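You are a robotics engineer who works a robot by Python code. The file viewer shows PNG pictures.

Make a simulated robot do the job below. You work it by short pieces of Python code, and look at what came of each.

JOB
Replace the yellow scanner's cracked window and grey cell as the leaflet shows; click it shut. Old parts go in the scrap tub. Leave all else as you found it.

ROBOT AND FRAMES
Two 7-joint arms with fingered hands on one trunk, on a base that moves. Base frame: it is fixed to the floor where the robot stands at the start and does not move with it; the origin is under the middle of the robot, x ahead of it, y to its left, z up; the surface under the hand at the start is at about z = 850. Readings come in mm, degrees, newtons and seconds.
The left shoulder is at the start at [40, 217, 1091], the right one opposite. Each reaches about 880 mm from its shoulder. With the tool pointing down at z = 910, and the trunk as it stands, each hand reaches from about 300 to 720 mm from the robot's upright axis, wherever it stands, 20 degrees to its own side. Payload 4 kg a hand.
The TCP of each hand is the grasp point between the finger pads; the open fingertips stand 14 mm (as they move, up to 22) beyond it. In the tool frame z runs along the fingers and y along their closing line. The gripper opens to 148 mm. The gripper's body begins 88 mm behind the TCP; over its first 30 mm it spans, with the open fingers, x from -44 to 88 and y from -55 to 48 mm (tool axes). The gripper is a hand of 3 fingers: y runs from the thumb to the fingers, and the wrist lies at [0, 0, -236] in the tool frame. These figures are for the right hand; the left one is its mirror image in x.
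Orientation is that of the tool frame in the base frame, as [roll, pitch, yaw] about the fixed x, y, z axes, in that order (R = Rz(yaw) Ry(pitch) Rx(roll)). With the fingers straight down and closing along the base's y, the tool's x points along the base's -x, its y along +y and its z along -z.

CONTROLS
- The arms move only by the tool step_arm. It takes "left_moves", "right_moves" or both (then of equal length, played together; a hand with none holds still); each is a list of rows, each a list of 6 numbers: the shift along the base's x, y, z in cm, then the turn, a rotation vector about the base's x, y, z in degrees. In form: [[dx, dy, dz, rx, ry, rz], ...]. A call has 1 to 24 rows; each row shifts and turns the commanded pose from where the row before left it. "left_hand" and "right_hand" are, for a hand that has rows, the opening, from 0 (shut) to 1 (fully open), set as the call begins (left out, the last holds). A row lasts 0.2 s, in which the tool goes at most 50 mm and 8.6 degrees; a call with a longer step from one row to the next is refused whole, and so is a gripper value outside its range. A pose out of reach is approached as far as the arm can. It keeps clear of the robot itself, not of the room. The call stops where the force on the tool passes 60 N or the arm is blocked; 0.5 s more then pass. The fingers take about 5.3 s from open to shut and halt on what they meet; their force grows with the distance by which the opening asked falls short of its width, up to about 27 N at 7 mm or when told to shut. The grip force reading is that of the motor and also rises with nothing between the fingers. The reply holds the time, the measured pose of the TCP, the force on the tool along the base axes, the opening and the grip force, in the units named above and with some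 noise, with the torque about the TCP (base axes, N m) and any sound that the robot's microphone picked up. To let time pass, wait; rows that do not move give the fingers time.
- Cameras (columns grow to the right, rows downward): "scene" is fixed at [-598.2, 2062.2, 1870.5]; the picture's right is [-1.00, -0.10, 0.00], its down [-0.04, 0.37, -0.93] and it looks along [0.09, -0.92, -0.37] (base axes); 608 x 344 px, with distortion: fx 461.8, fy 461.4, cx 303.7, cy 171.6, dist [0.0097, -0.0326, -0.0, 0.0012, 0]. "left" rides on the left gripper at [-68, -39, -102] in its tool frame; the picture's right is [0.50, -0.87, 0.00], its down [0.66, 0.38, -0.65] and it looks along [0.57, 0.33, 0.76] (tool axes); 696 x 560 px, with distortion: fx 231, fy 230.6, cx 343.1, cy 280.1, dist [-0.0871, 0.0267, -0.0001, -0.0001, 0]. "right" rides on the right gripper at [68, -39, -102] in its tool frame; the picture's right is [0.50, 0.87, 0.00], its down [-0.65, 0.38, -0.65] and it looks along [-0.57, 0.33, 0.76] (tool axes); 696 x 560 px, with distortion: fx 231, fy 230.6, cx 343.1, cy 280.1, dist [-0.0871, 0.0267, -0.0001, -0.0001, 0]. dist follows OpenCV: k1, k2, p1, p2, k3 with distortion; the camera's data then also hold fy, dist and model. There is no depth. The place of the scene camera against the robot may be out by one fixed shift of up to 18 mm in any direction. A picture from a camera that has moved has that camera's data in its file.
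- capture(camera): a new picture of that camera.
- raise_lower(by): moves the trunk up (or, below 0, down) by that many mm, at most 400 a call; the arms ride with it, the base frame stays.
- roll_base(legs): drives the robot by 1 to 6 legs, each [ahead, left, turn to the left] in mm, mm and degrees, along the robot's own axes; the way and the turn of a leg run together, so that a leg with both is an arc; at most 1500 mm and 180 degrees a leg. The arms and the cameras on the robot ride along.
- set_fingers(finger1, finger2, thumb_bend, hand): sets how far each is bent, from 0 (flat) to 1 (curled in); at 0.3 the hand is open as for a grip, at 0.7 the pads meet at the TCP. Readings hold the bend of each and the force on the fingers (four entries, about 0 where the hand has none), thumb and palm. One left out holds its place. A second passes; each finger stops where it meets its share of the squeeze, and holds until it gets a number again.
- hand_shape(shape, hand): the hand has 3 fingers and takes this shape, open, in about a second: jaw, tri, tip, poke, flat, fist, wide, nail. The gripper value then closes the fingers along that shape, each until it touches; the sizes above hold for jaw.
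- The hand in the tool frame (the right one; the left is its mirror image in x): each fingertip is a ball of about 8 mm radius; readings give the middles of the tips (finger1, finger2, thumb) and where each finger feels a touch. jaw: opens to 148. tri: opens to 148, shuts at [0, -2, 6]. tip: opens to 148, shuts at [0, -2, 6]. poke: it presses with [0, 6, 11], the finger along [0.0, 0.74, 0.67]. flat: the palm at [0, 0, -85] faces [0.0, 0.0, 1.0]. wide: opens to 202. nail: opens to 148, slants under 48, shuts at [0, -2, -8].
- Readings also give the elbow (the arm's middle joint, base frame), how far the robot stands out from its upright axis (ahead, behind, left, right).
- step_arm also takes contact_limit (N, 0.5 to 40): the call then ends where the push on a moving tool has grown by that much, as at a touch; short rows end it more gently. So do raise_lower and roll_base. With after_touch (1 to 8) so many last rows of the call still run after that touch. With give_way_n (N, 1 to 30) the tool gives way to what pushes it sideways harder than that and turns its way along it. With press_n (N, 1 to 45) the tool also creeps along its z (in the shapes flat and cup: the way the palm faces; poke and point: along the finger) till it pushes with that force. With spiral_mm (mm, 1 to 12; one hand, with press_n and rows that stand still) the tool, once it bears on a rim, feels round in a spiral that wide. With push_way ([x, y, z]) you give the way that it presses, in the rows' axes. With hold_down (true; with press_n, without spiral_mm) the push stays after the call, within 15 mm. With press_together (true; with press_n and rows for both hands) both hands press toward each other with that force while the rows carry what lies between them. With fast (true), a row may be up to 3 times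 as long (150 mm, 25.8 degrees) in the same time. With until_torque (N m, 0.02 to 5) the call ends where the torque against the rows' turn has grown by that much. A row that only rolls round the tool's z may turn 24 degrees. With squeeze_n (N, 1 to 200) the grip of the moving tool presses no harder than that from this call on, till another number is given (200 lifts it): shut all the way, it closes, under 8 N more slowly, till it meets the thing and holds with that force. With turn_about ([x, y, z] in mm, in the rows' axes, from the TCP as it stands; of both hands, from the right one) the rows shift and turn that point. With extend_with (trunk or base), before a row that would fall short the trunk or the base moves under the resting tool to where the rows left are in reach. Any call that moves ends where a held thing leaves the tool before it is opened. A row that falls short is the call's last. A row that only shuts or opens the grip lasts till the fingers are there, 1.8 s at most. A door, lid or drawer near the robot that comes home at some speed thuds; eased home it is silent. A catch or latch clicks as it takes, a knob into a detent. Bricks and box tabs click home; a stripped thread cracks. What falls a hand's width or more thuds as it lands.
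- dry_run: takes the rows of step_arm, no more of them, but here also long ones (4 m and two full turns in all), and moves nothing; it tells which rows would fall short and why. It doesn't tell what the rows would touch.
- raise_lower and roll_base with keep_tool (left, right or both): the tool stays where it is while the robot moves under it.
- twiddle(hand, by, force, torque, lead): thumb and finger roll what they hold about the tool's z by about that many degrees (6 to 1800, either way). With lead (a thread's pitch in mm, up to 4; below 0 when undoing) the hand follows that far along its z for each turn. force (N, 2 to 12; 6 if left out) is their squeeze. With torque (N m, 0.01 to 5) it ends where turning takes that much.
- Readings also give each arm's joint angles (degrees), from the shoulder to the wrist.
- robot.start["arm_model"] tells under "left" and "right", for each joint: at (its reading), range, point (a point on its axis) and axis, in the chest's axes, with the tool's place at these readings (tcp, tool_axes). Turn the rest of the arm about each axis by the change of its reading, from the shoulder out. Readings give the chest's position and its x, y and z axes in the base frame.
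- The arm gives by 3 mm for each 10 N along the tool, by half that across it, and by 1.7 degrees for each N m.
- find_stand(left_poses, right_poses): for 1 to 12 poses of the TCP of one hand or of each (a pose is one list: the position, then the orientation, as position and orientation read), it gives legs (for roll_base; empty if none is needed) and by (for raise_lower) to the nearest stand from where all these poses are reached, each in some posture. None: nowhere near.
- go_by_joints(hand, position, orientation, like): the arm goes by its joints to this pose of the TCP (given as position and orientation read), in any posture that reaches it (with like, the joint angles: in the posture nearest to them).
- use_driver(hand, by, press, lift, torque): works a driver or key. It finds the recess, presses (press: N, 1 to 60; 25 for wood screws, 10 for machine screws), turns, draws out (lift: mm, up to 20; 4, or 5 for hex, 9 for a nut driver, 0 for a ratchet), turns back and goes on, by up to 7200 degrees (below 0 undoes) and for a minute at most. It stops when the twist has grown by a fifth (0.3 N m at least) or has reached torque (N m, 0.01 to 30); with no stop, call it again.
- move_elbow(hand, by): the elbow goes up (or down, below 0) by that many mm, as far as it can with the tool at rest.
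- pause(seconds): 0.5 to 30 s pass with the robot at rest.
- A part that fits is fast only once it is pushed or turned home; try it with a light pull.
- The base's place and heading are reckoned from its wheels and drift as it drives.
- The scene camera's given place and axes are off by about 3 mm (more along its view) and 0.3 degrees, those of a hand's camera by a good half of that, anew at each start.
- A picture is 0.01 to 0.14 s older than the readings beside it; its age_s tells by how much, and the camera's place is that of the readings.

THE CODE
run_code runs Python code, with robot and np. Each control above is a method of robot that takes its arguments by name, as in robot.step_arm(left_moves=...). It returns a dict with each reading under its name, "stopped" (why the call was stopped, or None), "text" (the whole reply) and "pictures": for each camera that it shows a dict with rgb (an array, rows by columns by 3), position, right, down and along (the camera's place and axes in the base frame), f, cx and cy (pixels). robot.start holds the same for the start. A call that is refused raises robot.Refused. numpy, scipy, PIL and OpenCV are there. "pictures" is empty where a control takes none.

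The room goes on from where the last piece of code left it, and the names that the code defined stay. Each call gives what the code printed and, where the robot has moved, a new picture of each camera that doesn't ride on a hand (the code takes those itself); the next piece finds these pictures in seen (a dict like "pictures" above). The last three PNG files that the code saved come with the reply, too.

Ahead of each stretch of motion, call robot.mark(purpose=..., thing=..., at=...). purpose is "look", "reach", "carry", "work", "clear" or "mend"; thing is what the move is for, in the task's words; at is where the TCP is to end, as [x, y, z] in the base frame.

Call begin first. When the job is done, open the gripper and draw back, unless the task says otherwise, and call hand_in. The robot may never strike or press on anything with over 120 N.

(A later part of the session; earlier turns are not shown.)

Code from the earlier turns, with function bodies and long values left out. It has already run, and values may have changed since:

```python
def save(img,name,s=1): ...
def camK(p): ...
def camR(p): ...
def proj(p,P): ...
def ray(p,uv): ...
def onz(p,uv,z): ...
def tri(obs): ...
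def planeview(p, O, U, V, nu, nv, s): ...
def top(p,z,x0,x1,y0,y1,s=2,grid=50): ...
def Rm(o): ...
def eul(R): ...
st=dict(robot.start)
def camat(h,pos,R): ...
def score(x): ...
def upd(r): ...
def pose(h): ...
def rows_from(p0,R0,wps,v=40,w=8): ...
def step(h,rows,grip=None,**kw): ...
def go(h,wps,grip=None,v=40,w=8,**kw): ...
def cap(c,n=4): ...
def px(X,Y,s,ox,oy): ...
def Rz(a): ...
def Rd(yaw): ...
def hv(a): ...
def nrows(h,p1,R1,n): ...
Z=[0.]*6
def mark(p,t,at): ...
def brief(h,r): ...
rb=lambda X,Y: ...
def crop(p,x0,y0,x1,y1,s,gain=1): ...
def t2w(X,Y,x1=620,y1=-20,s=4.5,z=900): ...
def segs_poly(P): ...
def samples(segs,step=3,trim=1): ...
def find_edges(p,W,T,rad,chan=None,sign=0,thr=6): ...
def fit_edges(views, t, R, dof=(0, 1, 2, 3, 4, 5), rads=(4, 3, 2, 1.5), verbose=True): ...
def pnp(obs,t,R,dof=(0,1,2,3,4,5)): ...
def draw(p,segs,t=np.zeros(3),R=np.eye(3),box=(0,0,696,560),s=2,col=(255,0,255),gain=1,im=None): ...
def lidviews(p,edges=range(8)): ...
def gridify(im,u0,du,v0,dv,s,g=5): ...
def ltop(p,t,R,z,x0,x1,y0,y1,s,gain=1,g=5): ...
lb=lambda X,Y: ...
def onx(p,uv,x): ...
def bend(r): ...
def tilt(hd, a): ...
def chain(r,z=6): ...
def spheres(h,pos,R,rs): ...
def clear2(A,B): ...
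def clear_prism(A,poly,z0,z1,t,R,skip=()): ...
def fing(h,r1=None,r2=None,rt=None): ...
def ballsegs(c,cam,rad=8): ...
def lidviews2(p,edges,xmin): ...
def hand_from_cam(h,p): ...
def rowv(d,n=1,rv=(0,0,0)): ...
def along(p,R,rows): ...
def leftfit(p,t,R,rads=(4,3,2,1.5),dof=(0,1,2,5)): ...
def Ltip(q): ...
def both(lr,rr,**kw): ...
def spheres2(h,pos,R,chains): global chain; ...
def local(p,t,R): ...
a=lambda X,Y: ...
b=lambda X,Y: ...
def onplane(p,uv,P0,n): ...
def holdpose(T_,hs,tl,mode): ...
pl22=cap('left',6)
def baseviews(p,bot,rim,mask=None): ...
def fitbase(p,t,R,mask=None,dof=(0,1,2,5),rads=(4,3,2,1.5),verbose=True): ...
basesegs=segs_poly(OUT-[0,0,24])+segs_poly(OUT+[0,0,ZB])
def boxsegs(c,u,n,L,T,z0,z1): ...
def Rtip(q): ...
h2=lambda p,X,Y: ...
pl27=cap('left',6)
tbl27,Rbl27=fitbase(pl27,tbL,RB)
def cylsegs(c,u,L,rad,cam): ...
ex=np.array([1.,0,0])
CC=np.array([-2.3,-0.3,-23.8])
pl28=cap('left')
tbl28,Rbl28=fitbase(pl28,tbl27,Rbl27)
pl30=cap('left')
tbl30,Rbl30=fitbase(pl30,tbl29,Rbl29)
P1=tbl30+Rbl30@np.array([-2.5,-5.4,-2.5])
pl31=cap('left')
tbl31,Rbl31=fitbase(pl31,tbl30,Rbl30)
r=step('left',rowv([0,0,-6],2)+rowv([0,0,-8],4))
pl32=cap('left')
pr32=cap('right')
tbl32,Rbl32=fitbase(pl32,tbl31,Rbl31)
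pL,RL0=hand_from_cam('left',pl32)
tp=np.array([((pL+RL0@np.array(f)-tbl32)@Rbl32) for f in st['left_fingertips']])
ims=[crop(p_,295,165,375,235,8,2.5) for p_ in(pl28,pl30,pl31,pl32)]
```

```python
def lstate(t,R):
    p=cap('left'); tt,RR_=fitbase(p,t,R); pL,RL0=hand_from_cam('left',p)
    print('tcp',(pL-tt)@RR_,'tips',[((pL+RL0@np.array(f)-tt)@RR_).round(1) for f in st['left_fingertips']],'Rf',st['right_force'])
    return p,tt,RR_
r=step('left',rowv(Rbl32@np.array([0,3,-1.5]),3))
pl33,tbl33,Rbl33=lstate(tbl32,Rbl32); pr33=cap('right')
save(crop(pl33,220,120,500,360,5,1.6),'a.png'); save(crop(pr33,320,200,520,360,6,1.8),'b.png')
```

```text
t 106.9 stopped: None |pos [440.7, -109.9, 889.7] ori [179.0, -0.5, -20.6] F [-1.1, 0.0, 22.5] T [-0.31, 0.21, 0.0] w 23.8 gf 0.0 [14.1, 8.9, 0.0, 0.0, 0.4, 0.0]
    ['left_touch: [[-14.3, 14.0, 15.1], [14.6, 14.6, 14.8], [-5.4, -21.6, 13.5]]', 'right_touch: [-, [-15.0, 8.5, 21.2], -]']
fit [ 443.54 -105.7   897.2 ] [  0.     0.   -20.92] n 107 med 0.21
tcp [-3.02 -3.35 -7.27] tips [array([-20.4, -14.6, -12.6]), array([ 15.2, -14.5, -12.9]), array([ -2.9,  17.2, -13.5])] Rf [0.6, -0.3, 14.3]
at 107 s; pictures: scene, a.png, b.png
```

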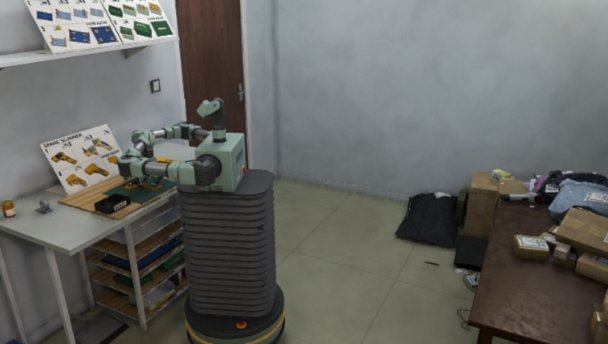

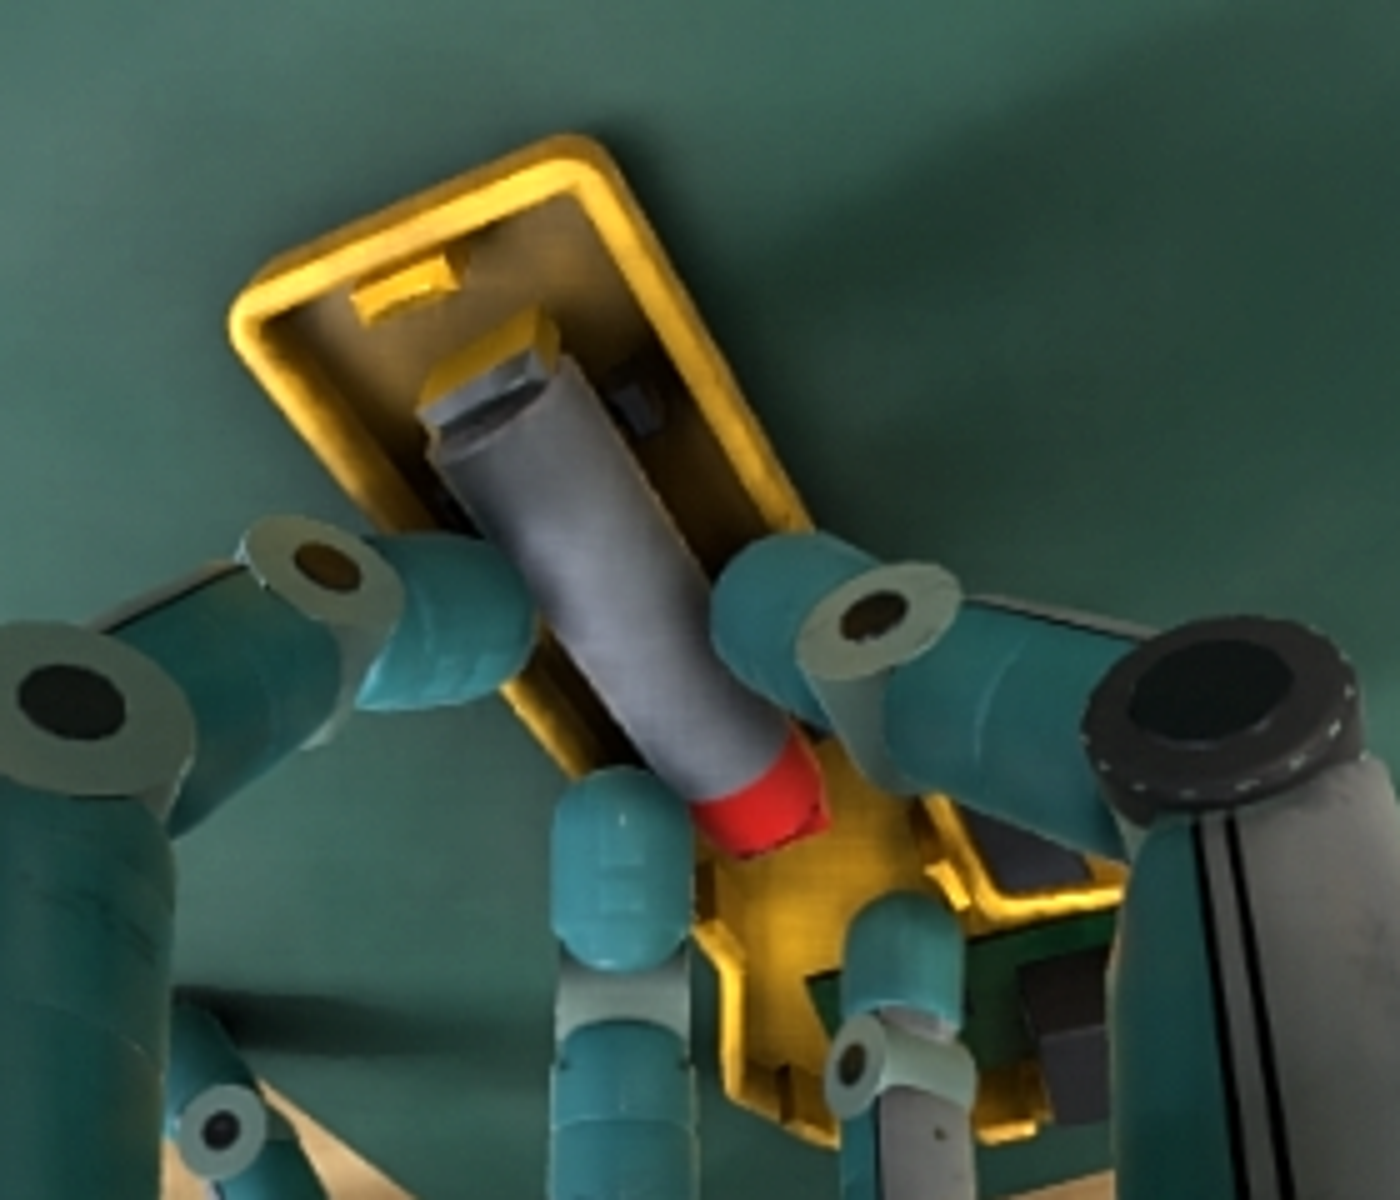

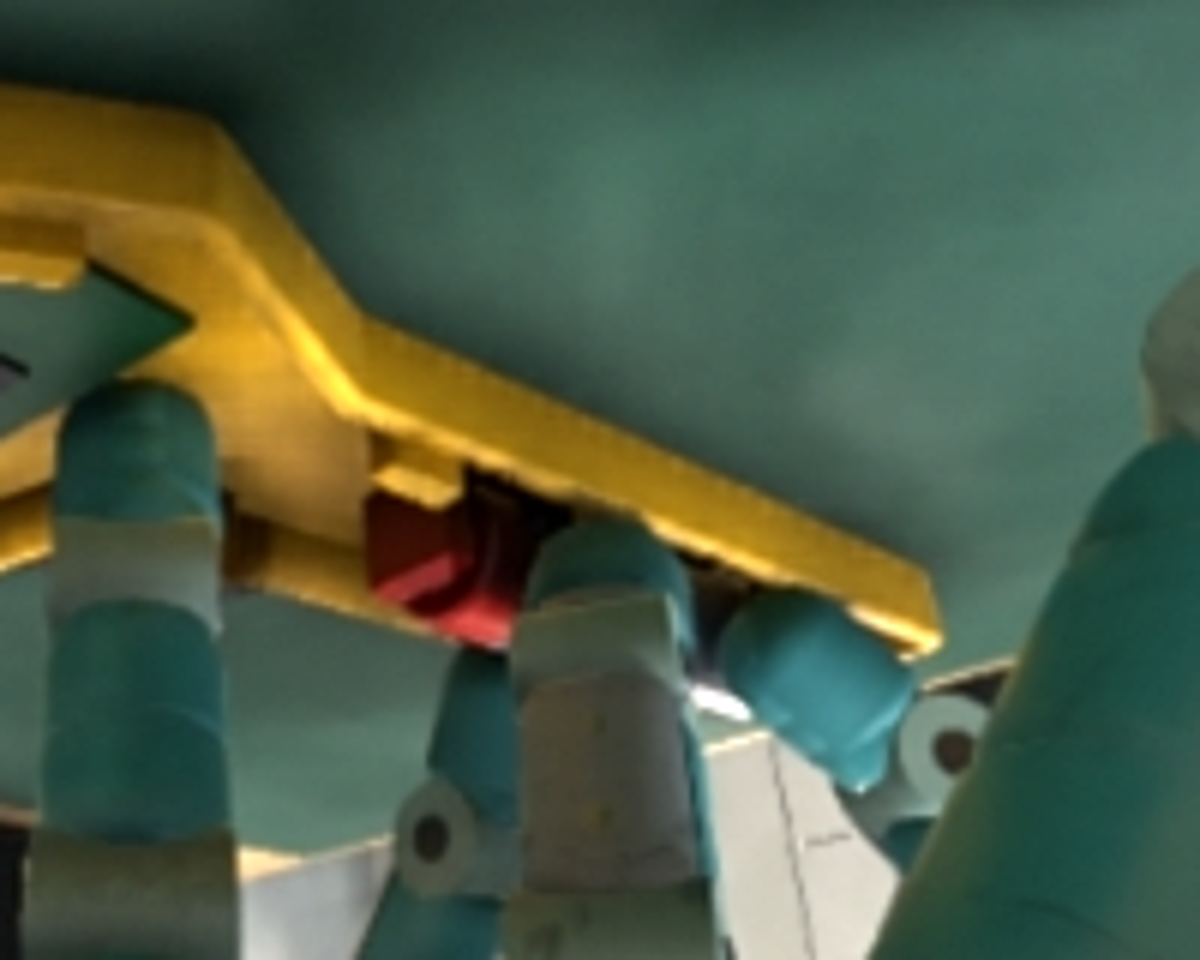

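```python
r=step('left',[Z]*5,grip=19/148); print(r['left_fingertips'])
pl34,tbl34,Rbl34=lstate(tbl33,Rbl33); pr34=cap('right')
save(crop(pl34,220,120,500,360,5,1.6),'a.png'); save(crop(pr34,320,200,520,360,6,1.8),'b.png')
```

```text
t 108.3 stopped: None |pos [440.1, -107.9, 885.6] ori [180.0, -0.3, -20.5] F [-0.7, -0.3, 14.4] T [0.08, -0.01, 0.01] w 23.3 gf 5.0 [7.3, 6.2, 0.0, 0.1, 17.7, 0.0]
    ['left_mean force: [-1.12, 0.38, 15.74]', 'left_touch: [[-5.6, 7.9, 7.8], [6.0, 7.8, 8.0], [-0.3, -15.1, 7.3]]', 'right_mean force: [0.47, -0.69, 14.17]', 'right_touch: [-, [-15.2, 9.0, 20.7], -]']
[[-7.1, 11.4, 2.1], [7.6, 10.0, 2.1], [0.4, -17.1, 3.9]]
fit [ 444.5  -105.44  897.88] [  0.     0.   -20.83] n 107 med 0.23
tcp [ -3.37  -2.52 -12.34] tips [array([-10.4, -14. , -14.5]), array([  4.3, -12.5, -14.4]), array([ -3. ,  14.6, -16.3])] Rf [0.2, -1.1, 14.5]
at 108 s; pictures: scene, a.png, b.png
```

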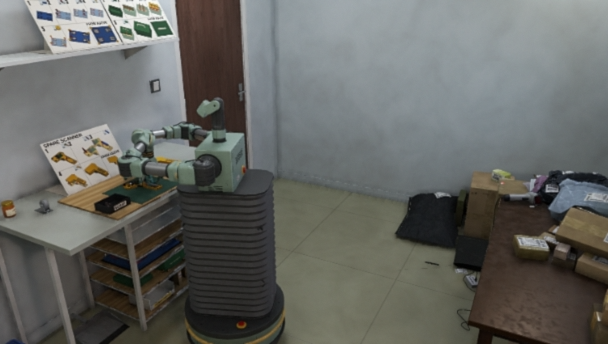

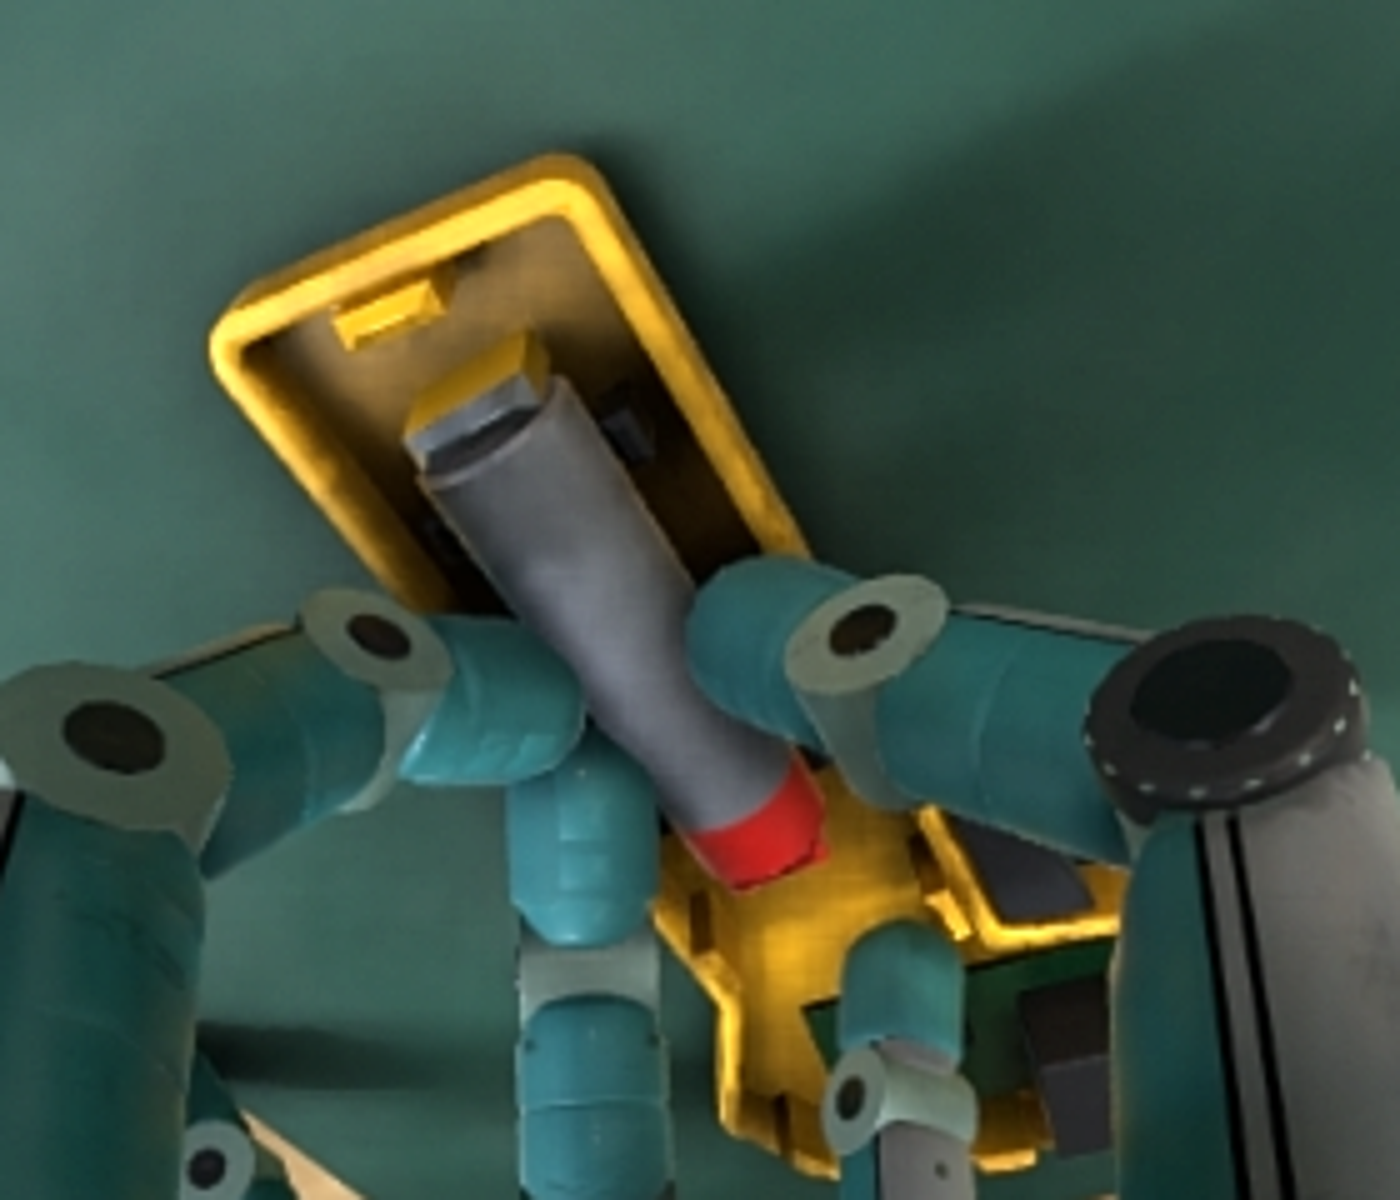

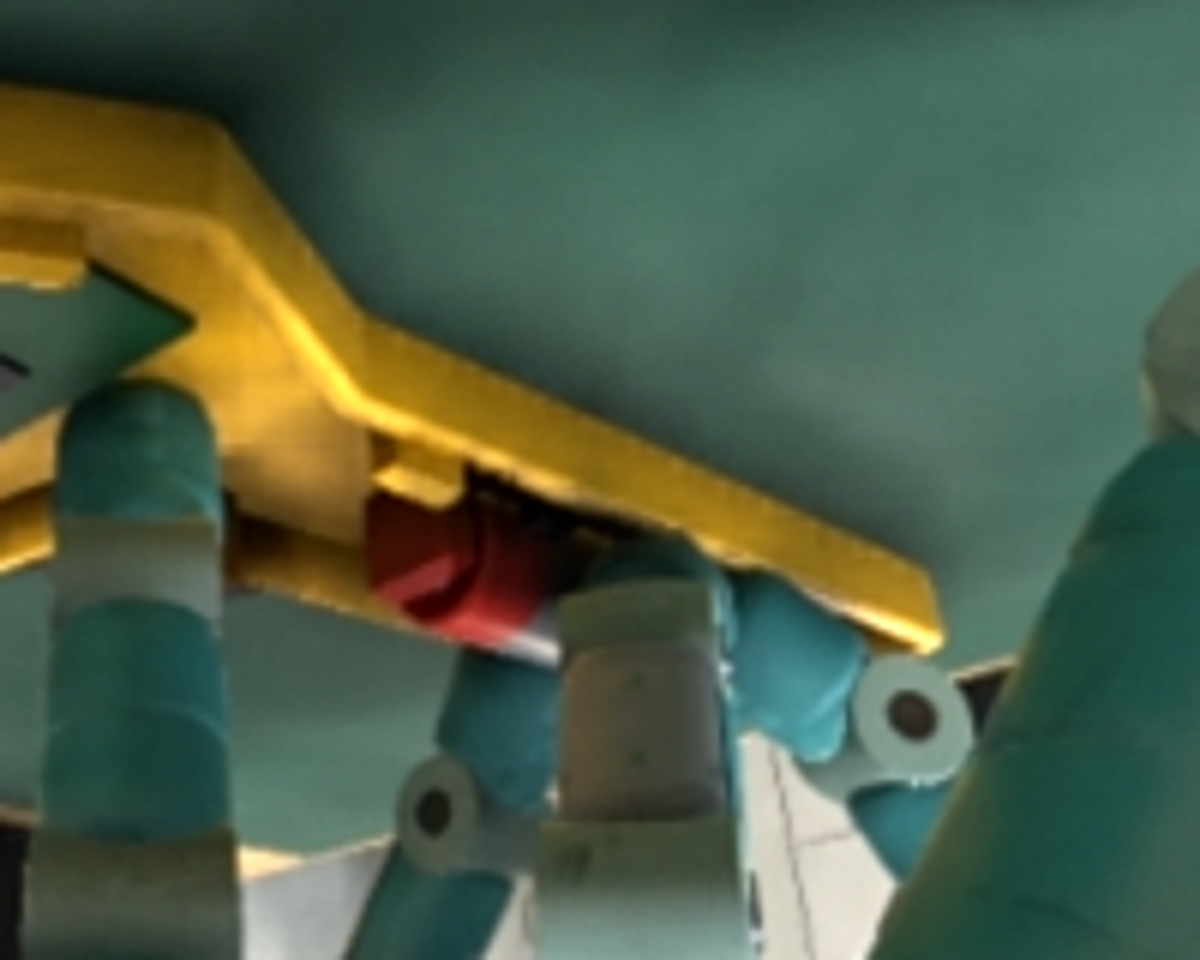

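```python
mark('work','the grey cell',pose('left')[0]+[0,0,12])
r=step('left',rowv([0,0,15],4)); print(r['left_fingertips'])
pl35,tbl35,Rbl35=lstate(tbl34,Rbl34); pr35=cap('right')
save(crop(pl35,220,120,500,360,5,1.6),'a.png'); save(crop(pr35,320,200,520,360,6,1.8),'b.png')
```

```text
t 109.7 stopped: None |pos [441.1, -107.7, 895.9] ori [179.7, -0.2, -20.6] F [-1.5, -1.1, 1.0] T [0.01, 0.04, 0.01] w 18.2 gf 4.8 [2.2, 0.6, 0.0, 0.0, 0.9, 0.1]
    ['left_touch: [[-9.5, 3.6, 12.6], [9.5, 2.2, 11.8], [-0.9, -9.3, 10.3]]', 'right_touch: [-, [-15.2, 9.6, 19.9], -]']
[[-10.0, 8.0, 4.3], [10.3, 6.8, 3.0], [0.3, -13.0, 4.3]]
fit [ 443.79 -104.38  898.07] [  0.     0.   -21.02] n 109 med 0.19
tcp [-1.96 -2.84 -2.19] tips [array([-11.9, -10.9,  -6.5]), array([ 8.4, -9.6, -5.1]), array([-1.7, 10.1, -6.6])] Rf [0.1, -0.7, 14.1]
at 110 s; pictures: scene, a.png, b.png
```

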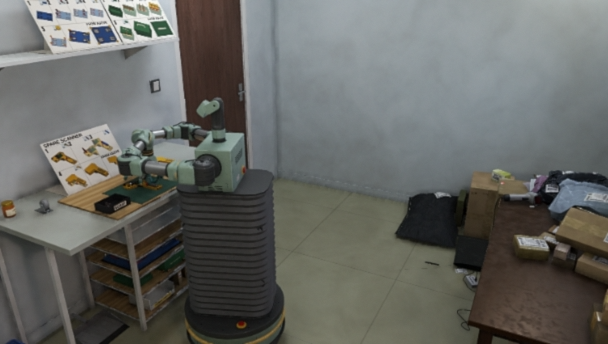

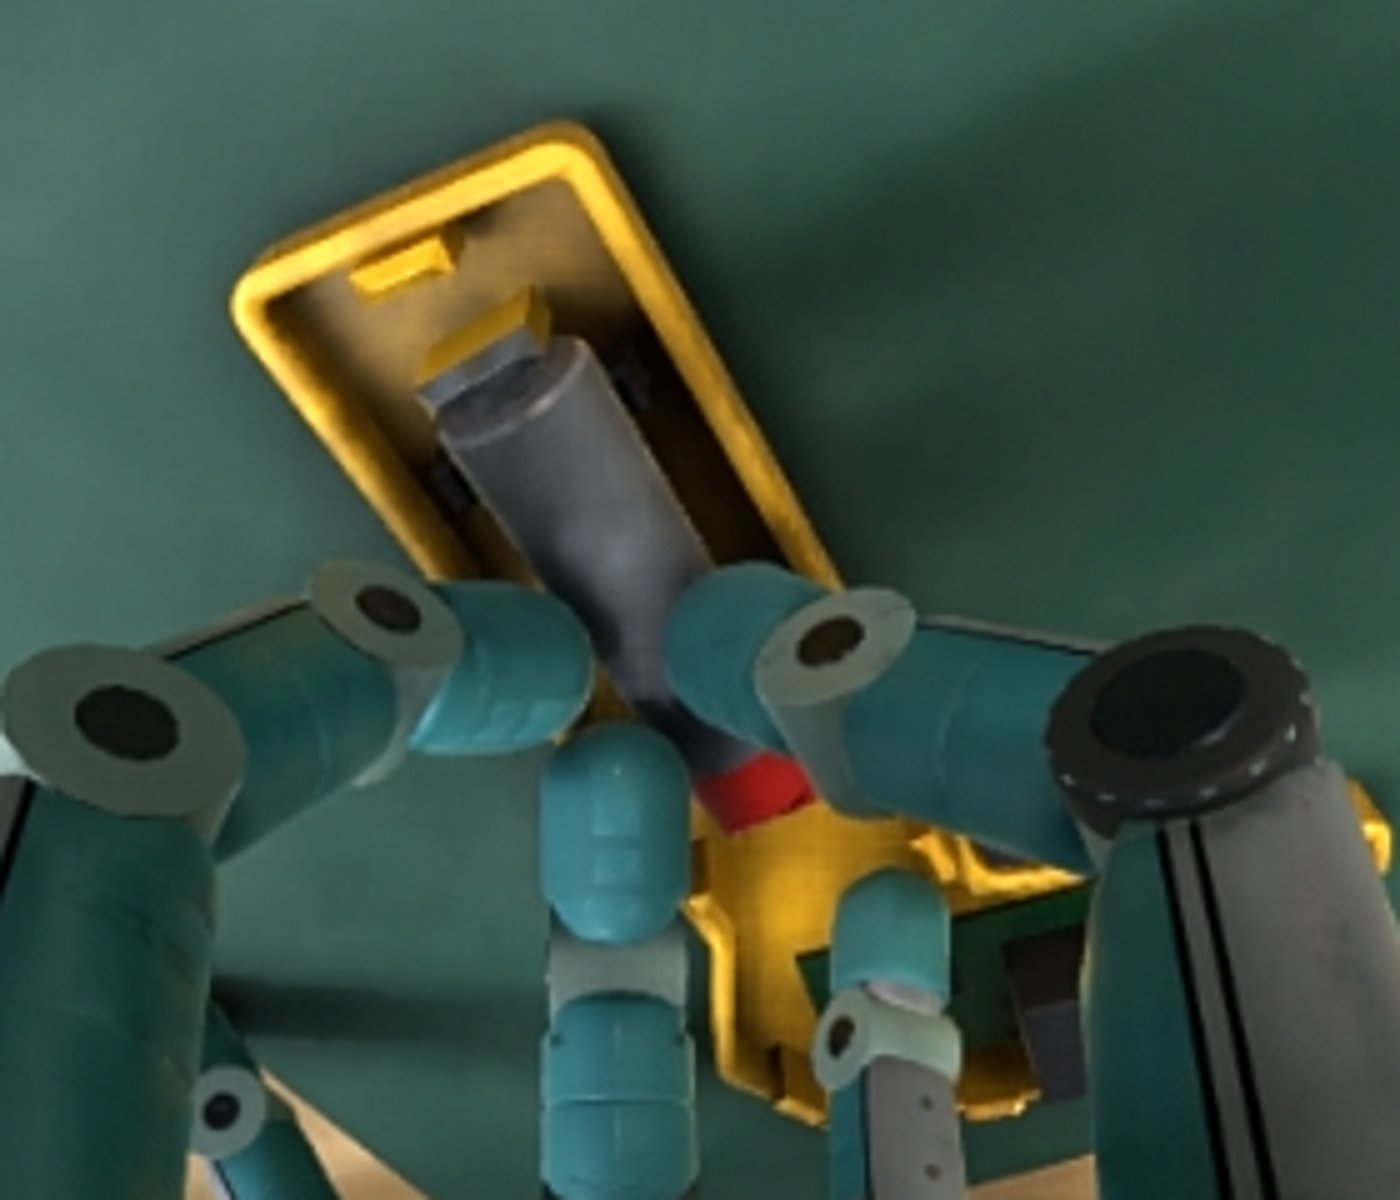

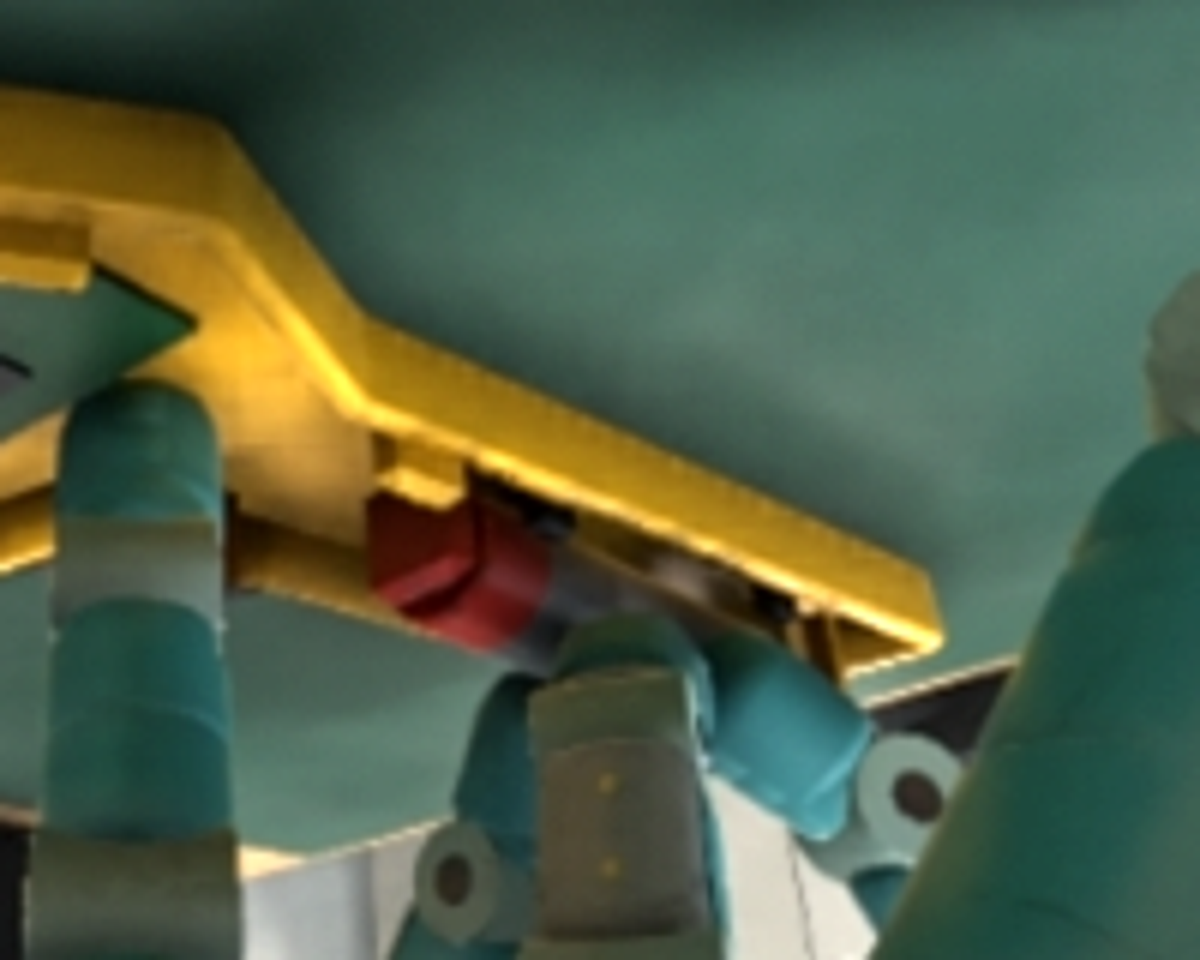

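```python
mark('mend','the grey cell',tbl35+Rbl35@np.array([-2.5,-7,-11]))
r=upd(robot.set_fingers(hand='left',thumb_bend=0.58)); brief('left',r); print(r['left_fingertips'],r['left_bend'])
r=step('left',rowv(Rbl35@np.array([-0.6,-4,0]),3),squeeze_n=10); print(r['left_fingertips'],r['left_bend'])
pl36,tbl36,Rbl36=lstate(tbl35,Rbl35); pr36=cap('right')
save(crop(pl36,220,120,500,360,5,1.6),'a.png'); save(crop(pr36,320,200,520,360,6,1.8),'b.png')
```

```text
t 110.7 stopped: None |pos [440.9, -108.1, 896.2] ori [179.7, -0.2, -20.6] F [-0.2, -2.8, 1.5] T [-0.04, 0.02, 0.0] w 22.2 gf 1.8 [1.8, 1.3, 0.0, 0.1, 0.0, 0.1]
    ['left_mean force: [-1.04, -2.23, 1.9]', 'left_touch: [[-9.3, 2.2, 12.7], [9.3, 0.6, 11.6], -]', 'right_mean force: [-0.02, -0.62, 14.28]', 'right_touch: [-, [-15.1, 8.8, 20.2], -]']
[[-8.9, 7.0, 4.7], [8.7, 6.0, 2.6], [-0.5, -30.1, 4.1]] [0.69, 0.7, 0.57]
t 112.3 stopped: stopped in row 3 (left hand): the held thing left the tool; the commanded pose is now the measured one |pos [438.1, -111.6, 893.3] ori [179.8, -0.1, -20.6] F [-0.2, -0.5, -0.1] T [-0.02, 0.01, 0.04] w 20.3 gf 0.2 [0.6, 0.0, 0.0, 0.1, 0.0, 0.0]
    ['left_touch: [[-7.1, -1.0, 12.7], -, -]', 'right_touch: [-, [-12.2, 9.5, 21.8], -]', 'stopped in row 3 (left hand): the held thing left the tool; the commanded pose is now the measured one']
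[[-8.1, 5.0, 2.9], [8.8, 6.0, 3.2], [-0.5, -30.1, 4.1]] [0.7, 0.7, 0.57]
fit [ 442.78 -105.58  898.45] [  0.    0.  -21.1] n 126 med 0.25
tcp [-3.6  -5.97 -3.1 ] tips [array([-11.6, -11. ,  -6. ]), array([  5.3, -11.9,  -6.3]), array([-4.3, 24.1, -7.3])] Rf [0.0, 0.6, 4.7]
at 113 s; pictures: scene, a.png, b.png
```

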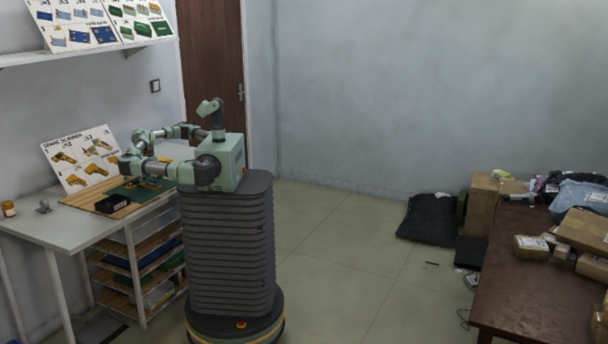

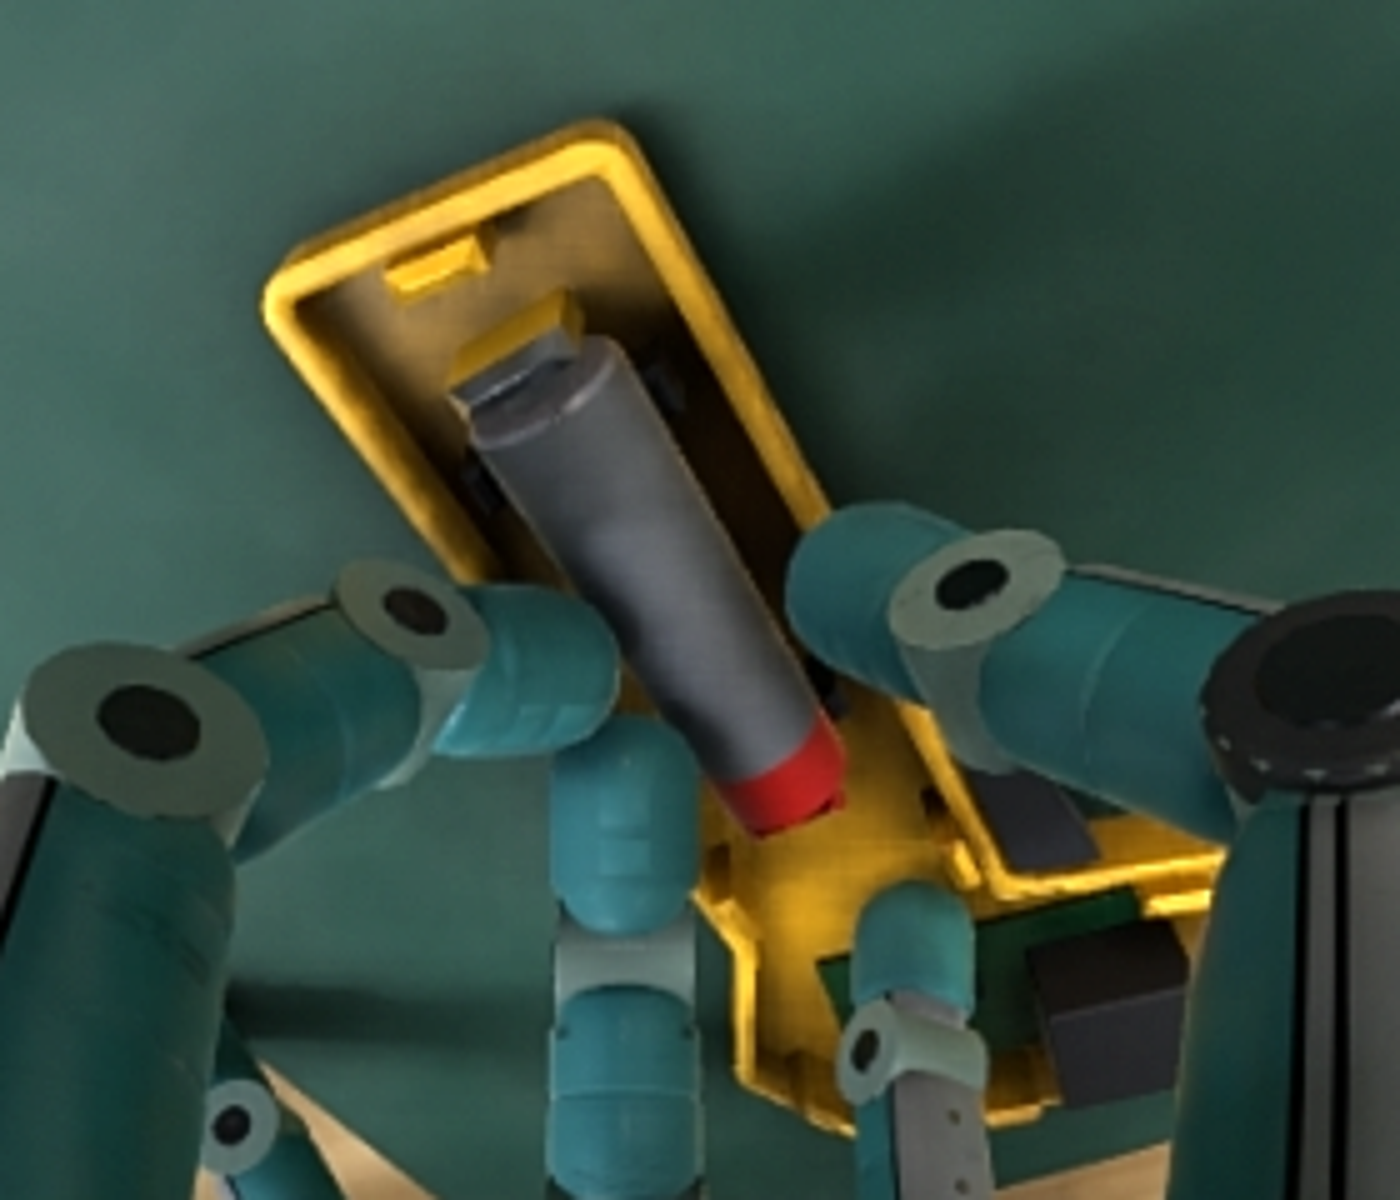

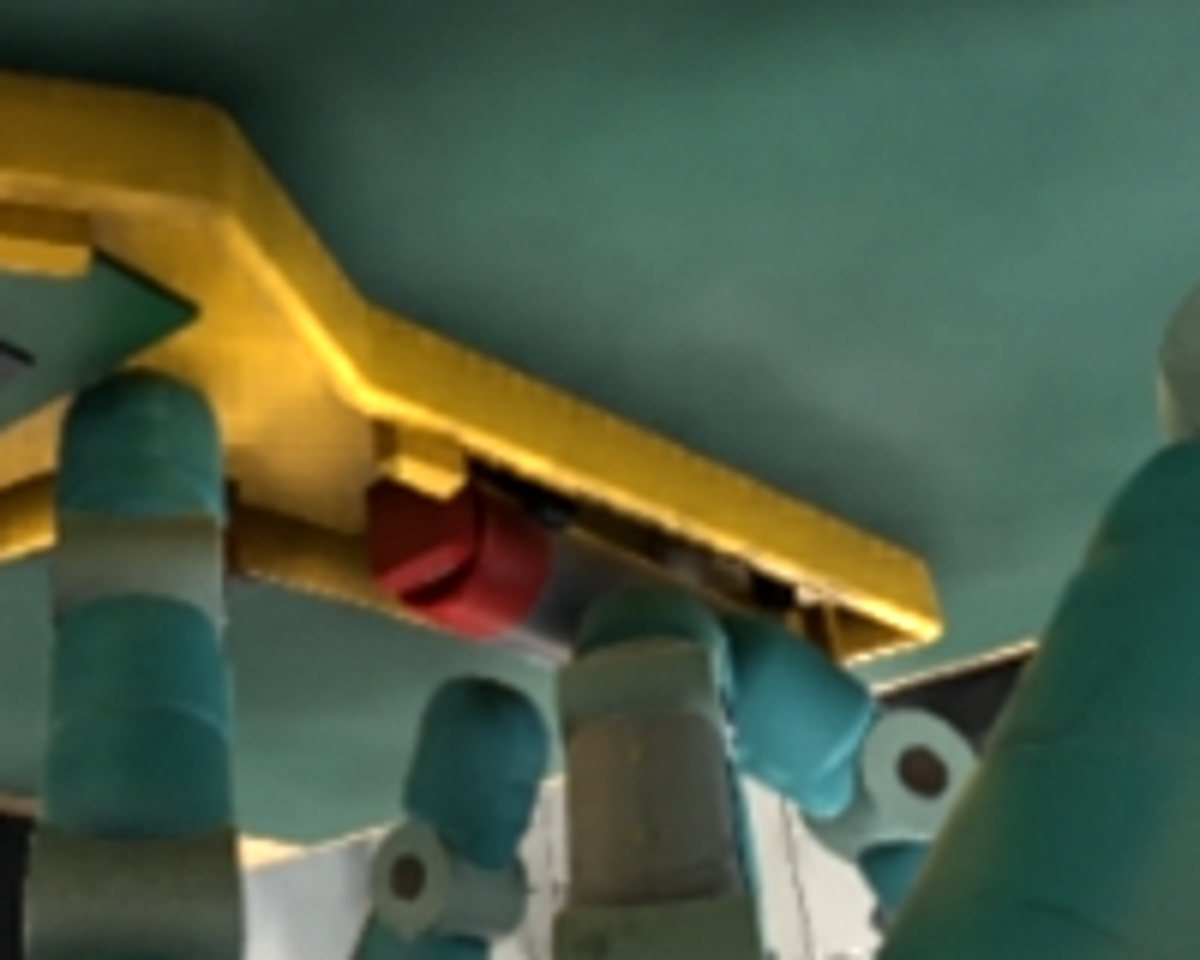

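```python
r=upd(robot.set_fingers(hand='left',thumb_bend=0.605)); print(r['left_fingertips'],r['left_bend'])
r=both(rowv(Rbl36@np.array([-1.5,-2.6,0]),1)+rowv([0,0,-4],2),rowv([0,0,-2.5],2))
pl37,tbl37,Rbl37=lstate(tbl36,Rbl36); pr37=cap('right')
save(crop(pl37,220,120,500,360,5,1.6),'a.png'); save(crop(pr37,320,200,520,360,6,1.8),'b.png')
```

```text
[[-8.1, 5.0, 2.9], [8.8, 6.0, 3.2], [0.0, -27.0, 5.1]] [0.7, 0.7, 0.6]
L [435.4, -112.9, 890.5] [180.0, -0.2, -20.5] F [-0.6, 0.8, 2.3] [0.06, -0.01, 0.01] [0.0, 0.0, 0.0, 0.0, 1.7, 0.1] [[-8.1, 5.0, 2.9], [8.8, 6.0, 3.2], [0.2, -26.2, 6.2]]
t 114.7 stopped: None |pos [515.8, -148.7, 880.5] ori [169.2, 19.0, -107.9] F [0.6, 0.1, 6.8] T [0.12, 0.0, -0.02] w 179.5 gf 3.0 [0.0, 6.4, 0.0, 0.0, 0.1, 0.1]
    ['left_touch: [-, -, [-1.0, -27.9, 15.4]]', 'right_touch: [-, [-13.3, 8.8, 20.3], -]']
   Rtips [[99.2, 57.0, -15.3], [-15.3, 8.8, 14.3], [0.3, -110.9, -13.2]]
fit [ 444.89 -104.76  897.91] [  0.     0.   -21.01] n 114 med 0.22
tcp [-5.51 -8.68 -6.92] tips [array([-13.6, -13.7,  -9.8]), array([  3.3, -14.6, -10.1]), array([ -5.5,  17.5, -13.2])] Rf [0.6, 0.1, 6.8]
at 115 s; pictures: scene, a.png, b.png
```

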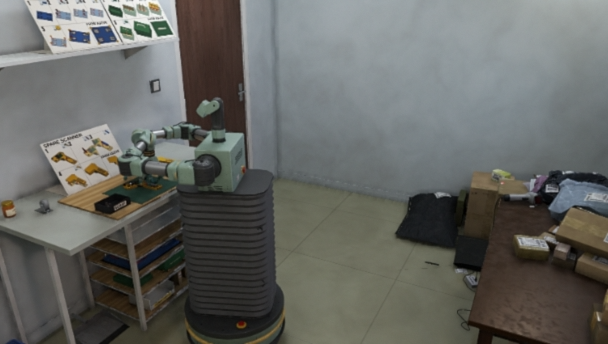

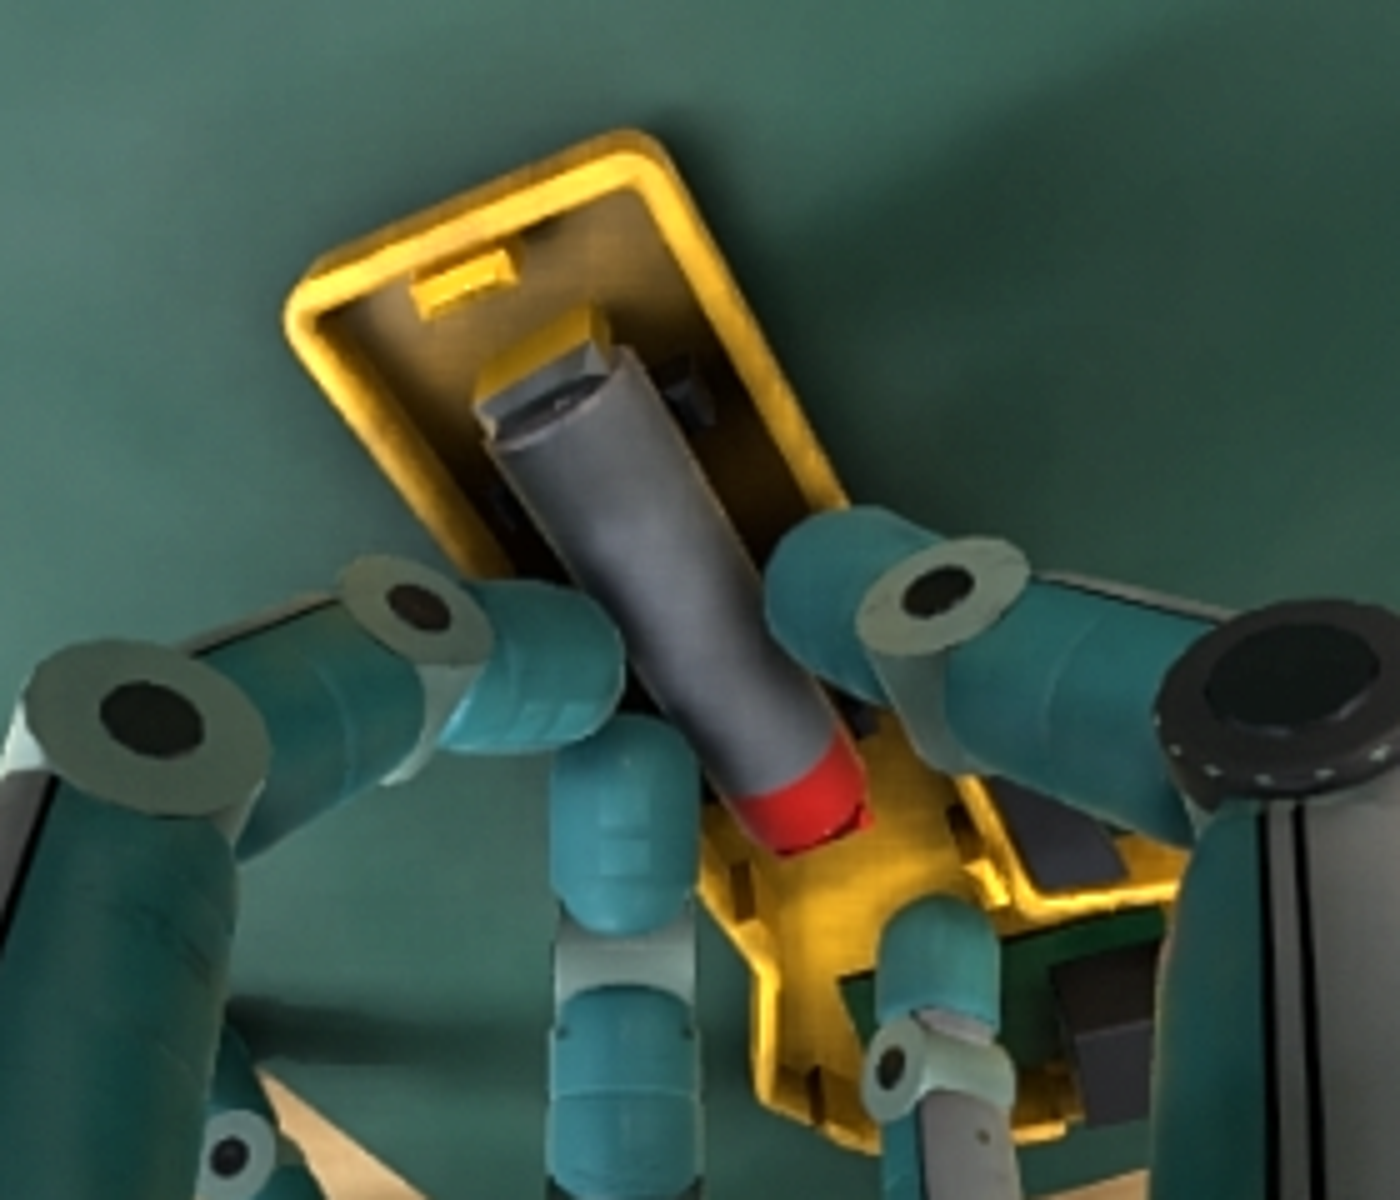

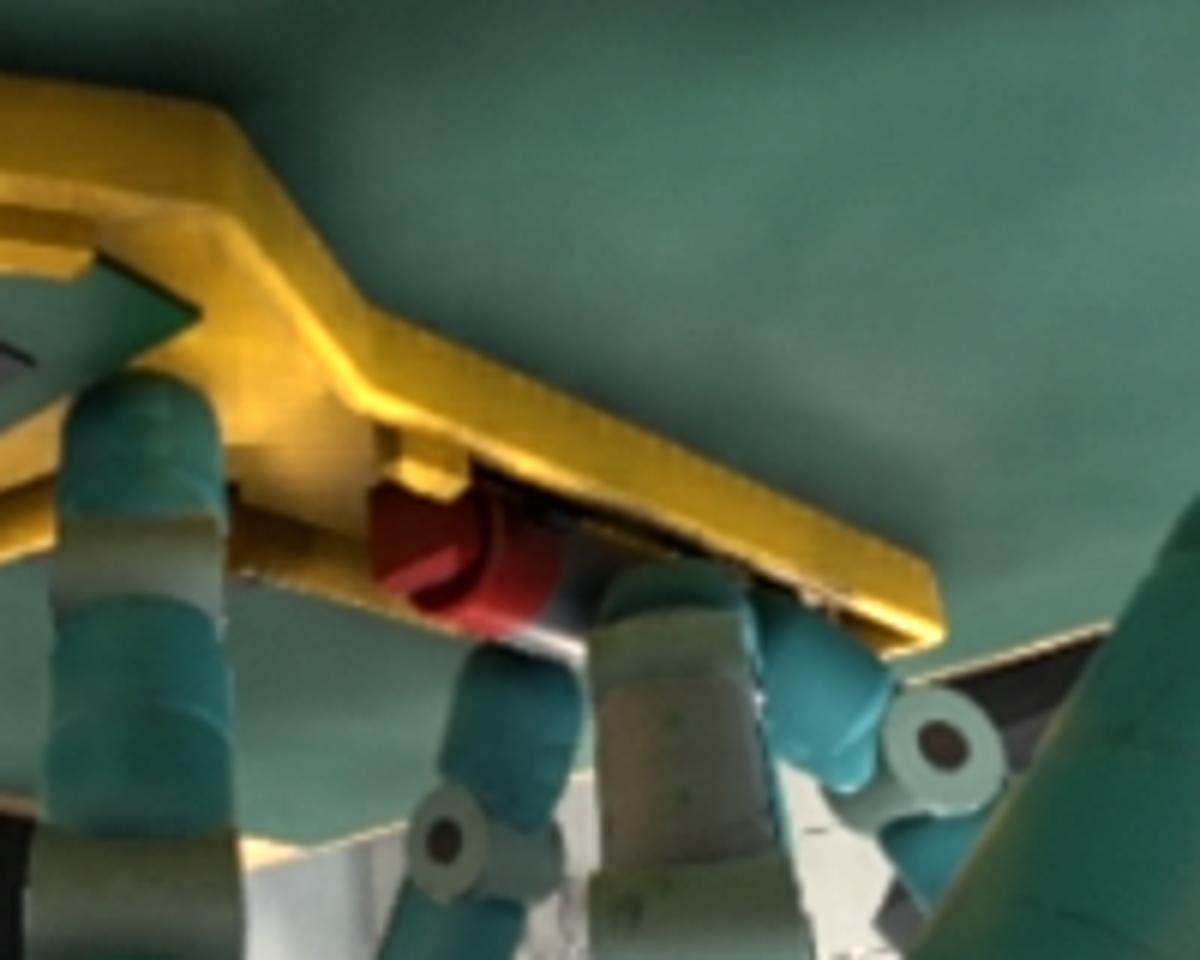

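```python
r=upd(robot.set_fingers(hand='left',finger1=0.683,finger2=0.683,thumb_bend=0.62)); brief('left',r); print(r['left_fingertips'],r['left_bend'])
r=step('left',rowv(Rbl37@np.array([2.5,0,0]),1)+rowv([0,0,-4],2)+[Z]*2); print(r['left_fingertips'])
pl38,tbl38,Rbl38=lstate(tbl37,Rbl37)
save(crop(pl38,220,120,500,360,5,1.6),'a.png')
```

```text
t 116.1 stopped: None |pos [435.6, -112.8, 890.5] ori [179.9, -0.2, -20.6] F [0.6, 0.6, 2.3] T [0.04, -0.04, -0.05] w 15.1 gf 0.6 [1.2, 0.6, 0.1, 0.0, 0.2, 0.1]
    ['left_mean force: [0.27, 0.74, 1.3]', 'left_touch: [[-8.1, 7.0, 13.8], [7.7, 9.1, 15.6], -]', 'right_mean force: [-0.42, 0.23, 6.77]', 'right_touch: [-, [-13.2, 8.3, 20.4], -]']
[[-9.7, 5.4, 6.4], [9.6, 5.8, 5.8], [0.4, -22.9, 6.0]] [0.68, 0.68, 0.61]
t 117.8 stopped: None |pos [438.6, -113.7, 890.0] ori [179.9, -0.2, -20.6] F [0.1, 2.3, 6.8] T [0.04, 0.0, -0.01] w 14.3 gf 5.3 [5.6, 1.8, 0.1, 0.1, 2.7, 0.1]
    ['left_mean force: [0.47, 1.64, 6.13]', 'left_touch: [[-8.9, 5.5, 11.2], [7.6, 8.2, 13.1], [0.5, -17.5, 9.2]]', 'right_mean force: [-0.65, -0.08, 6.34]', 'right_touch: [-, [-11.5, 8.3, 20.2], -]']
[[-9.3, 7.0, 6.9], [9.6, 5.8, 5.8], [0.4, -22.4, 5.8]]
fit [ 444.04 -106.18  898.24] [  0.     0.   -20.28] n 105 med 0.22
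tcp [-4.11 -6.95 -8.49] tips [array([-13.4, -13.9, -15.4]), array([  5.5, -12.8, -14.3]), array([ -3.6,  15.4, -14.4])] Rf [0.2, -0.2, 6.3]
at 118 s; pictures: scene, a.png
```

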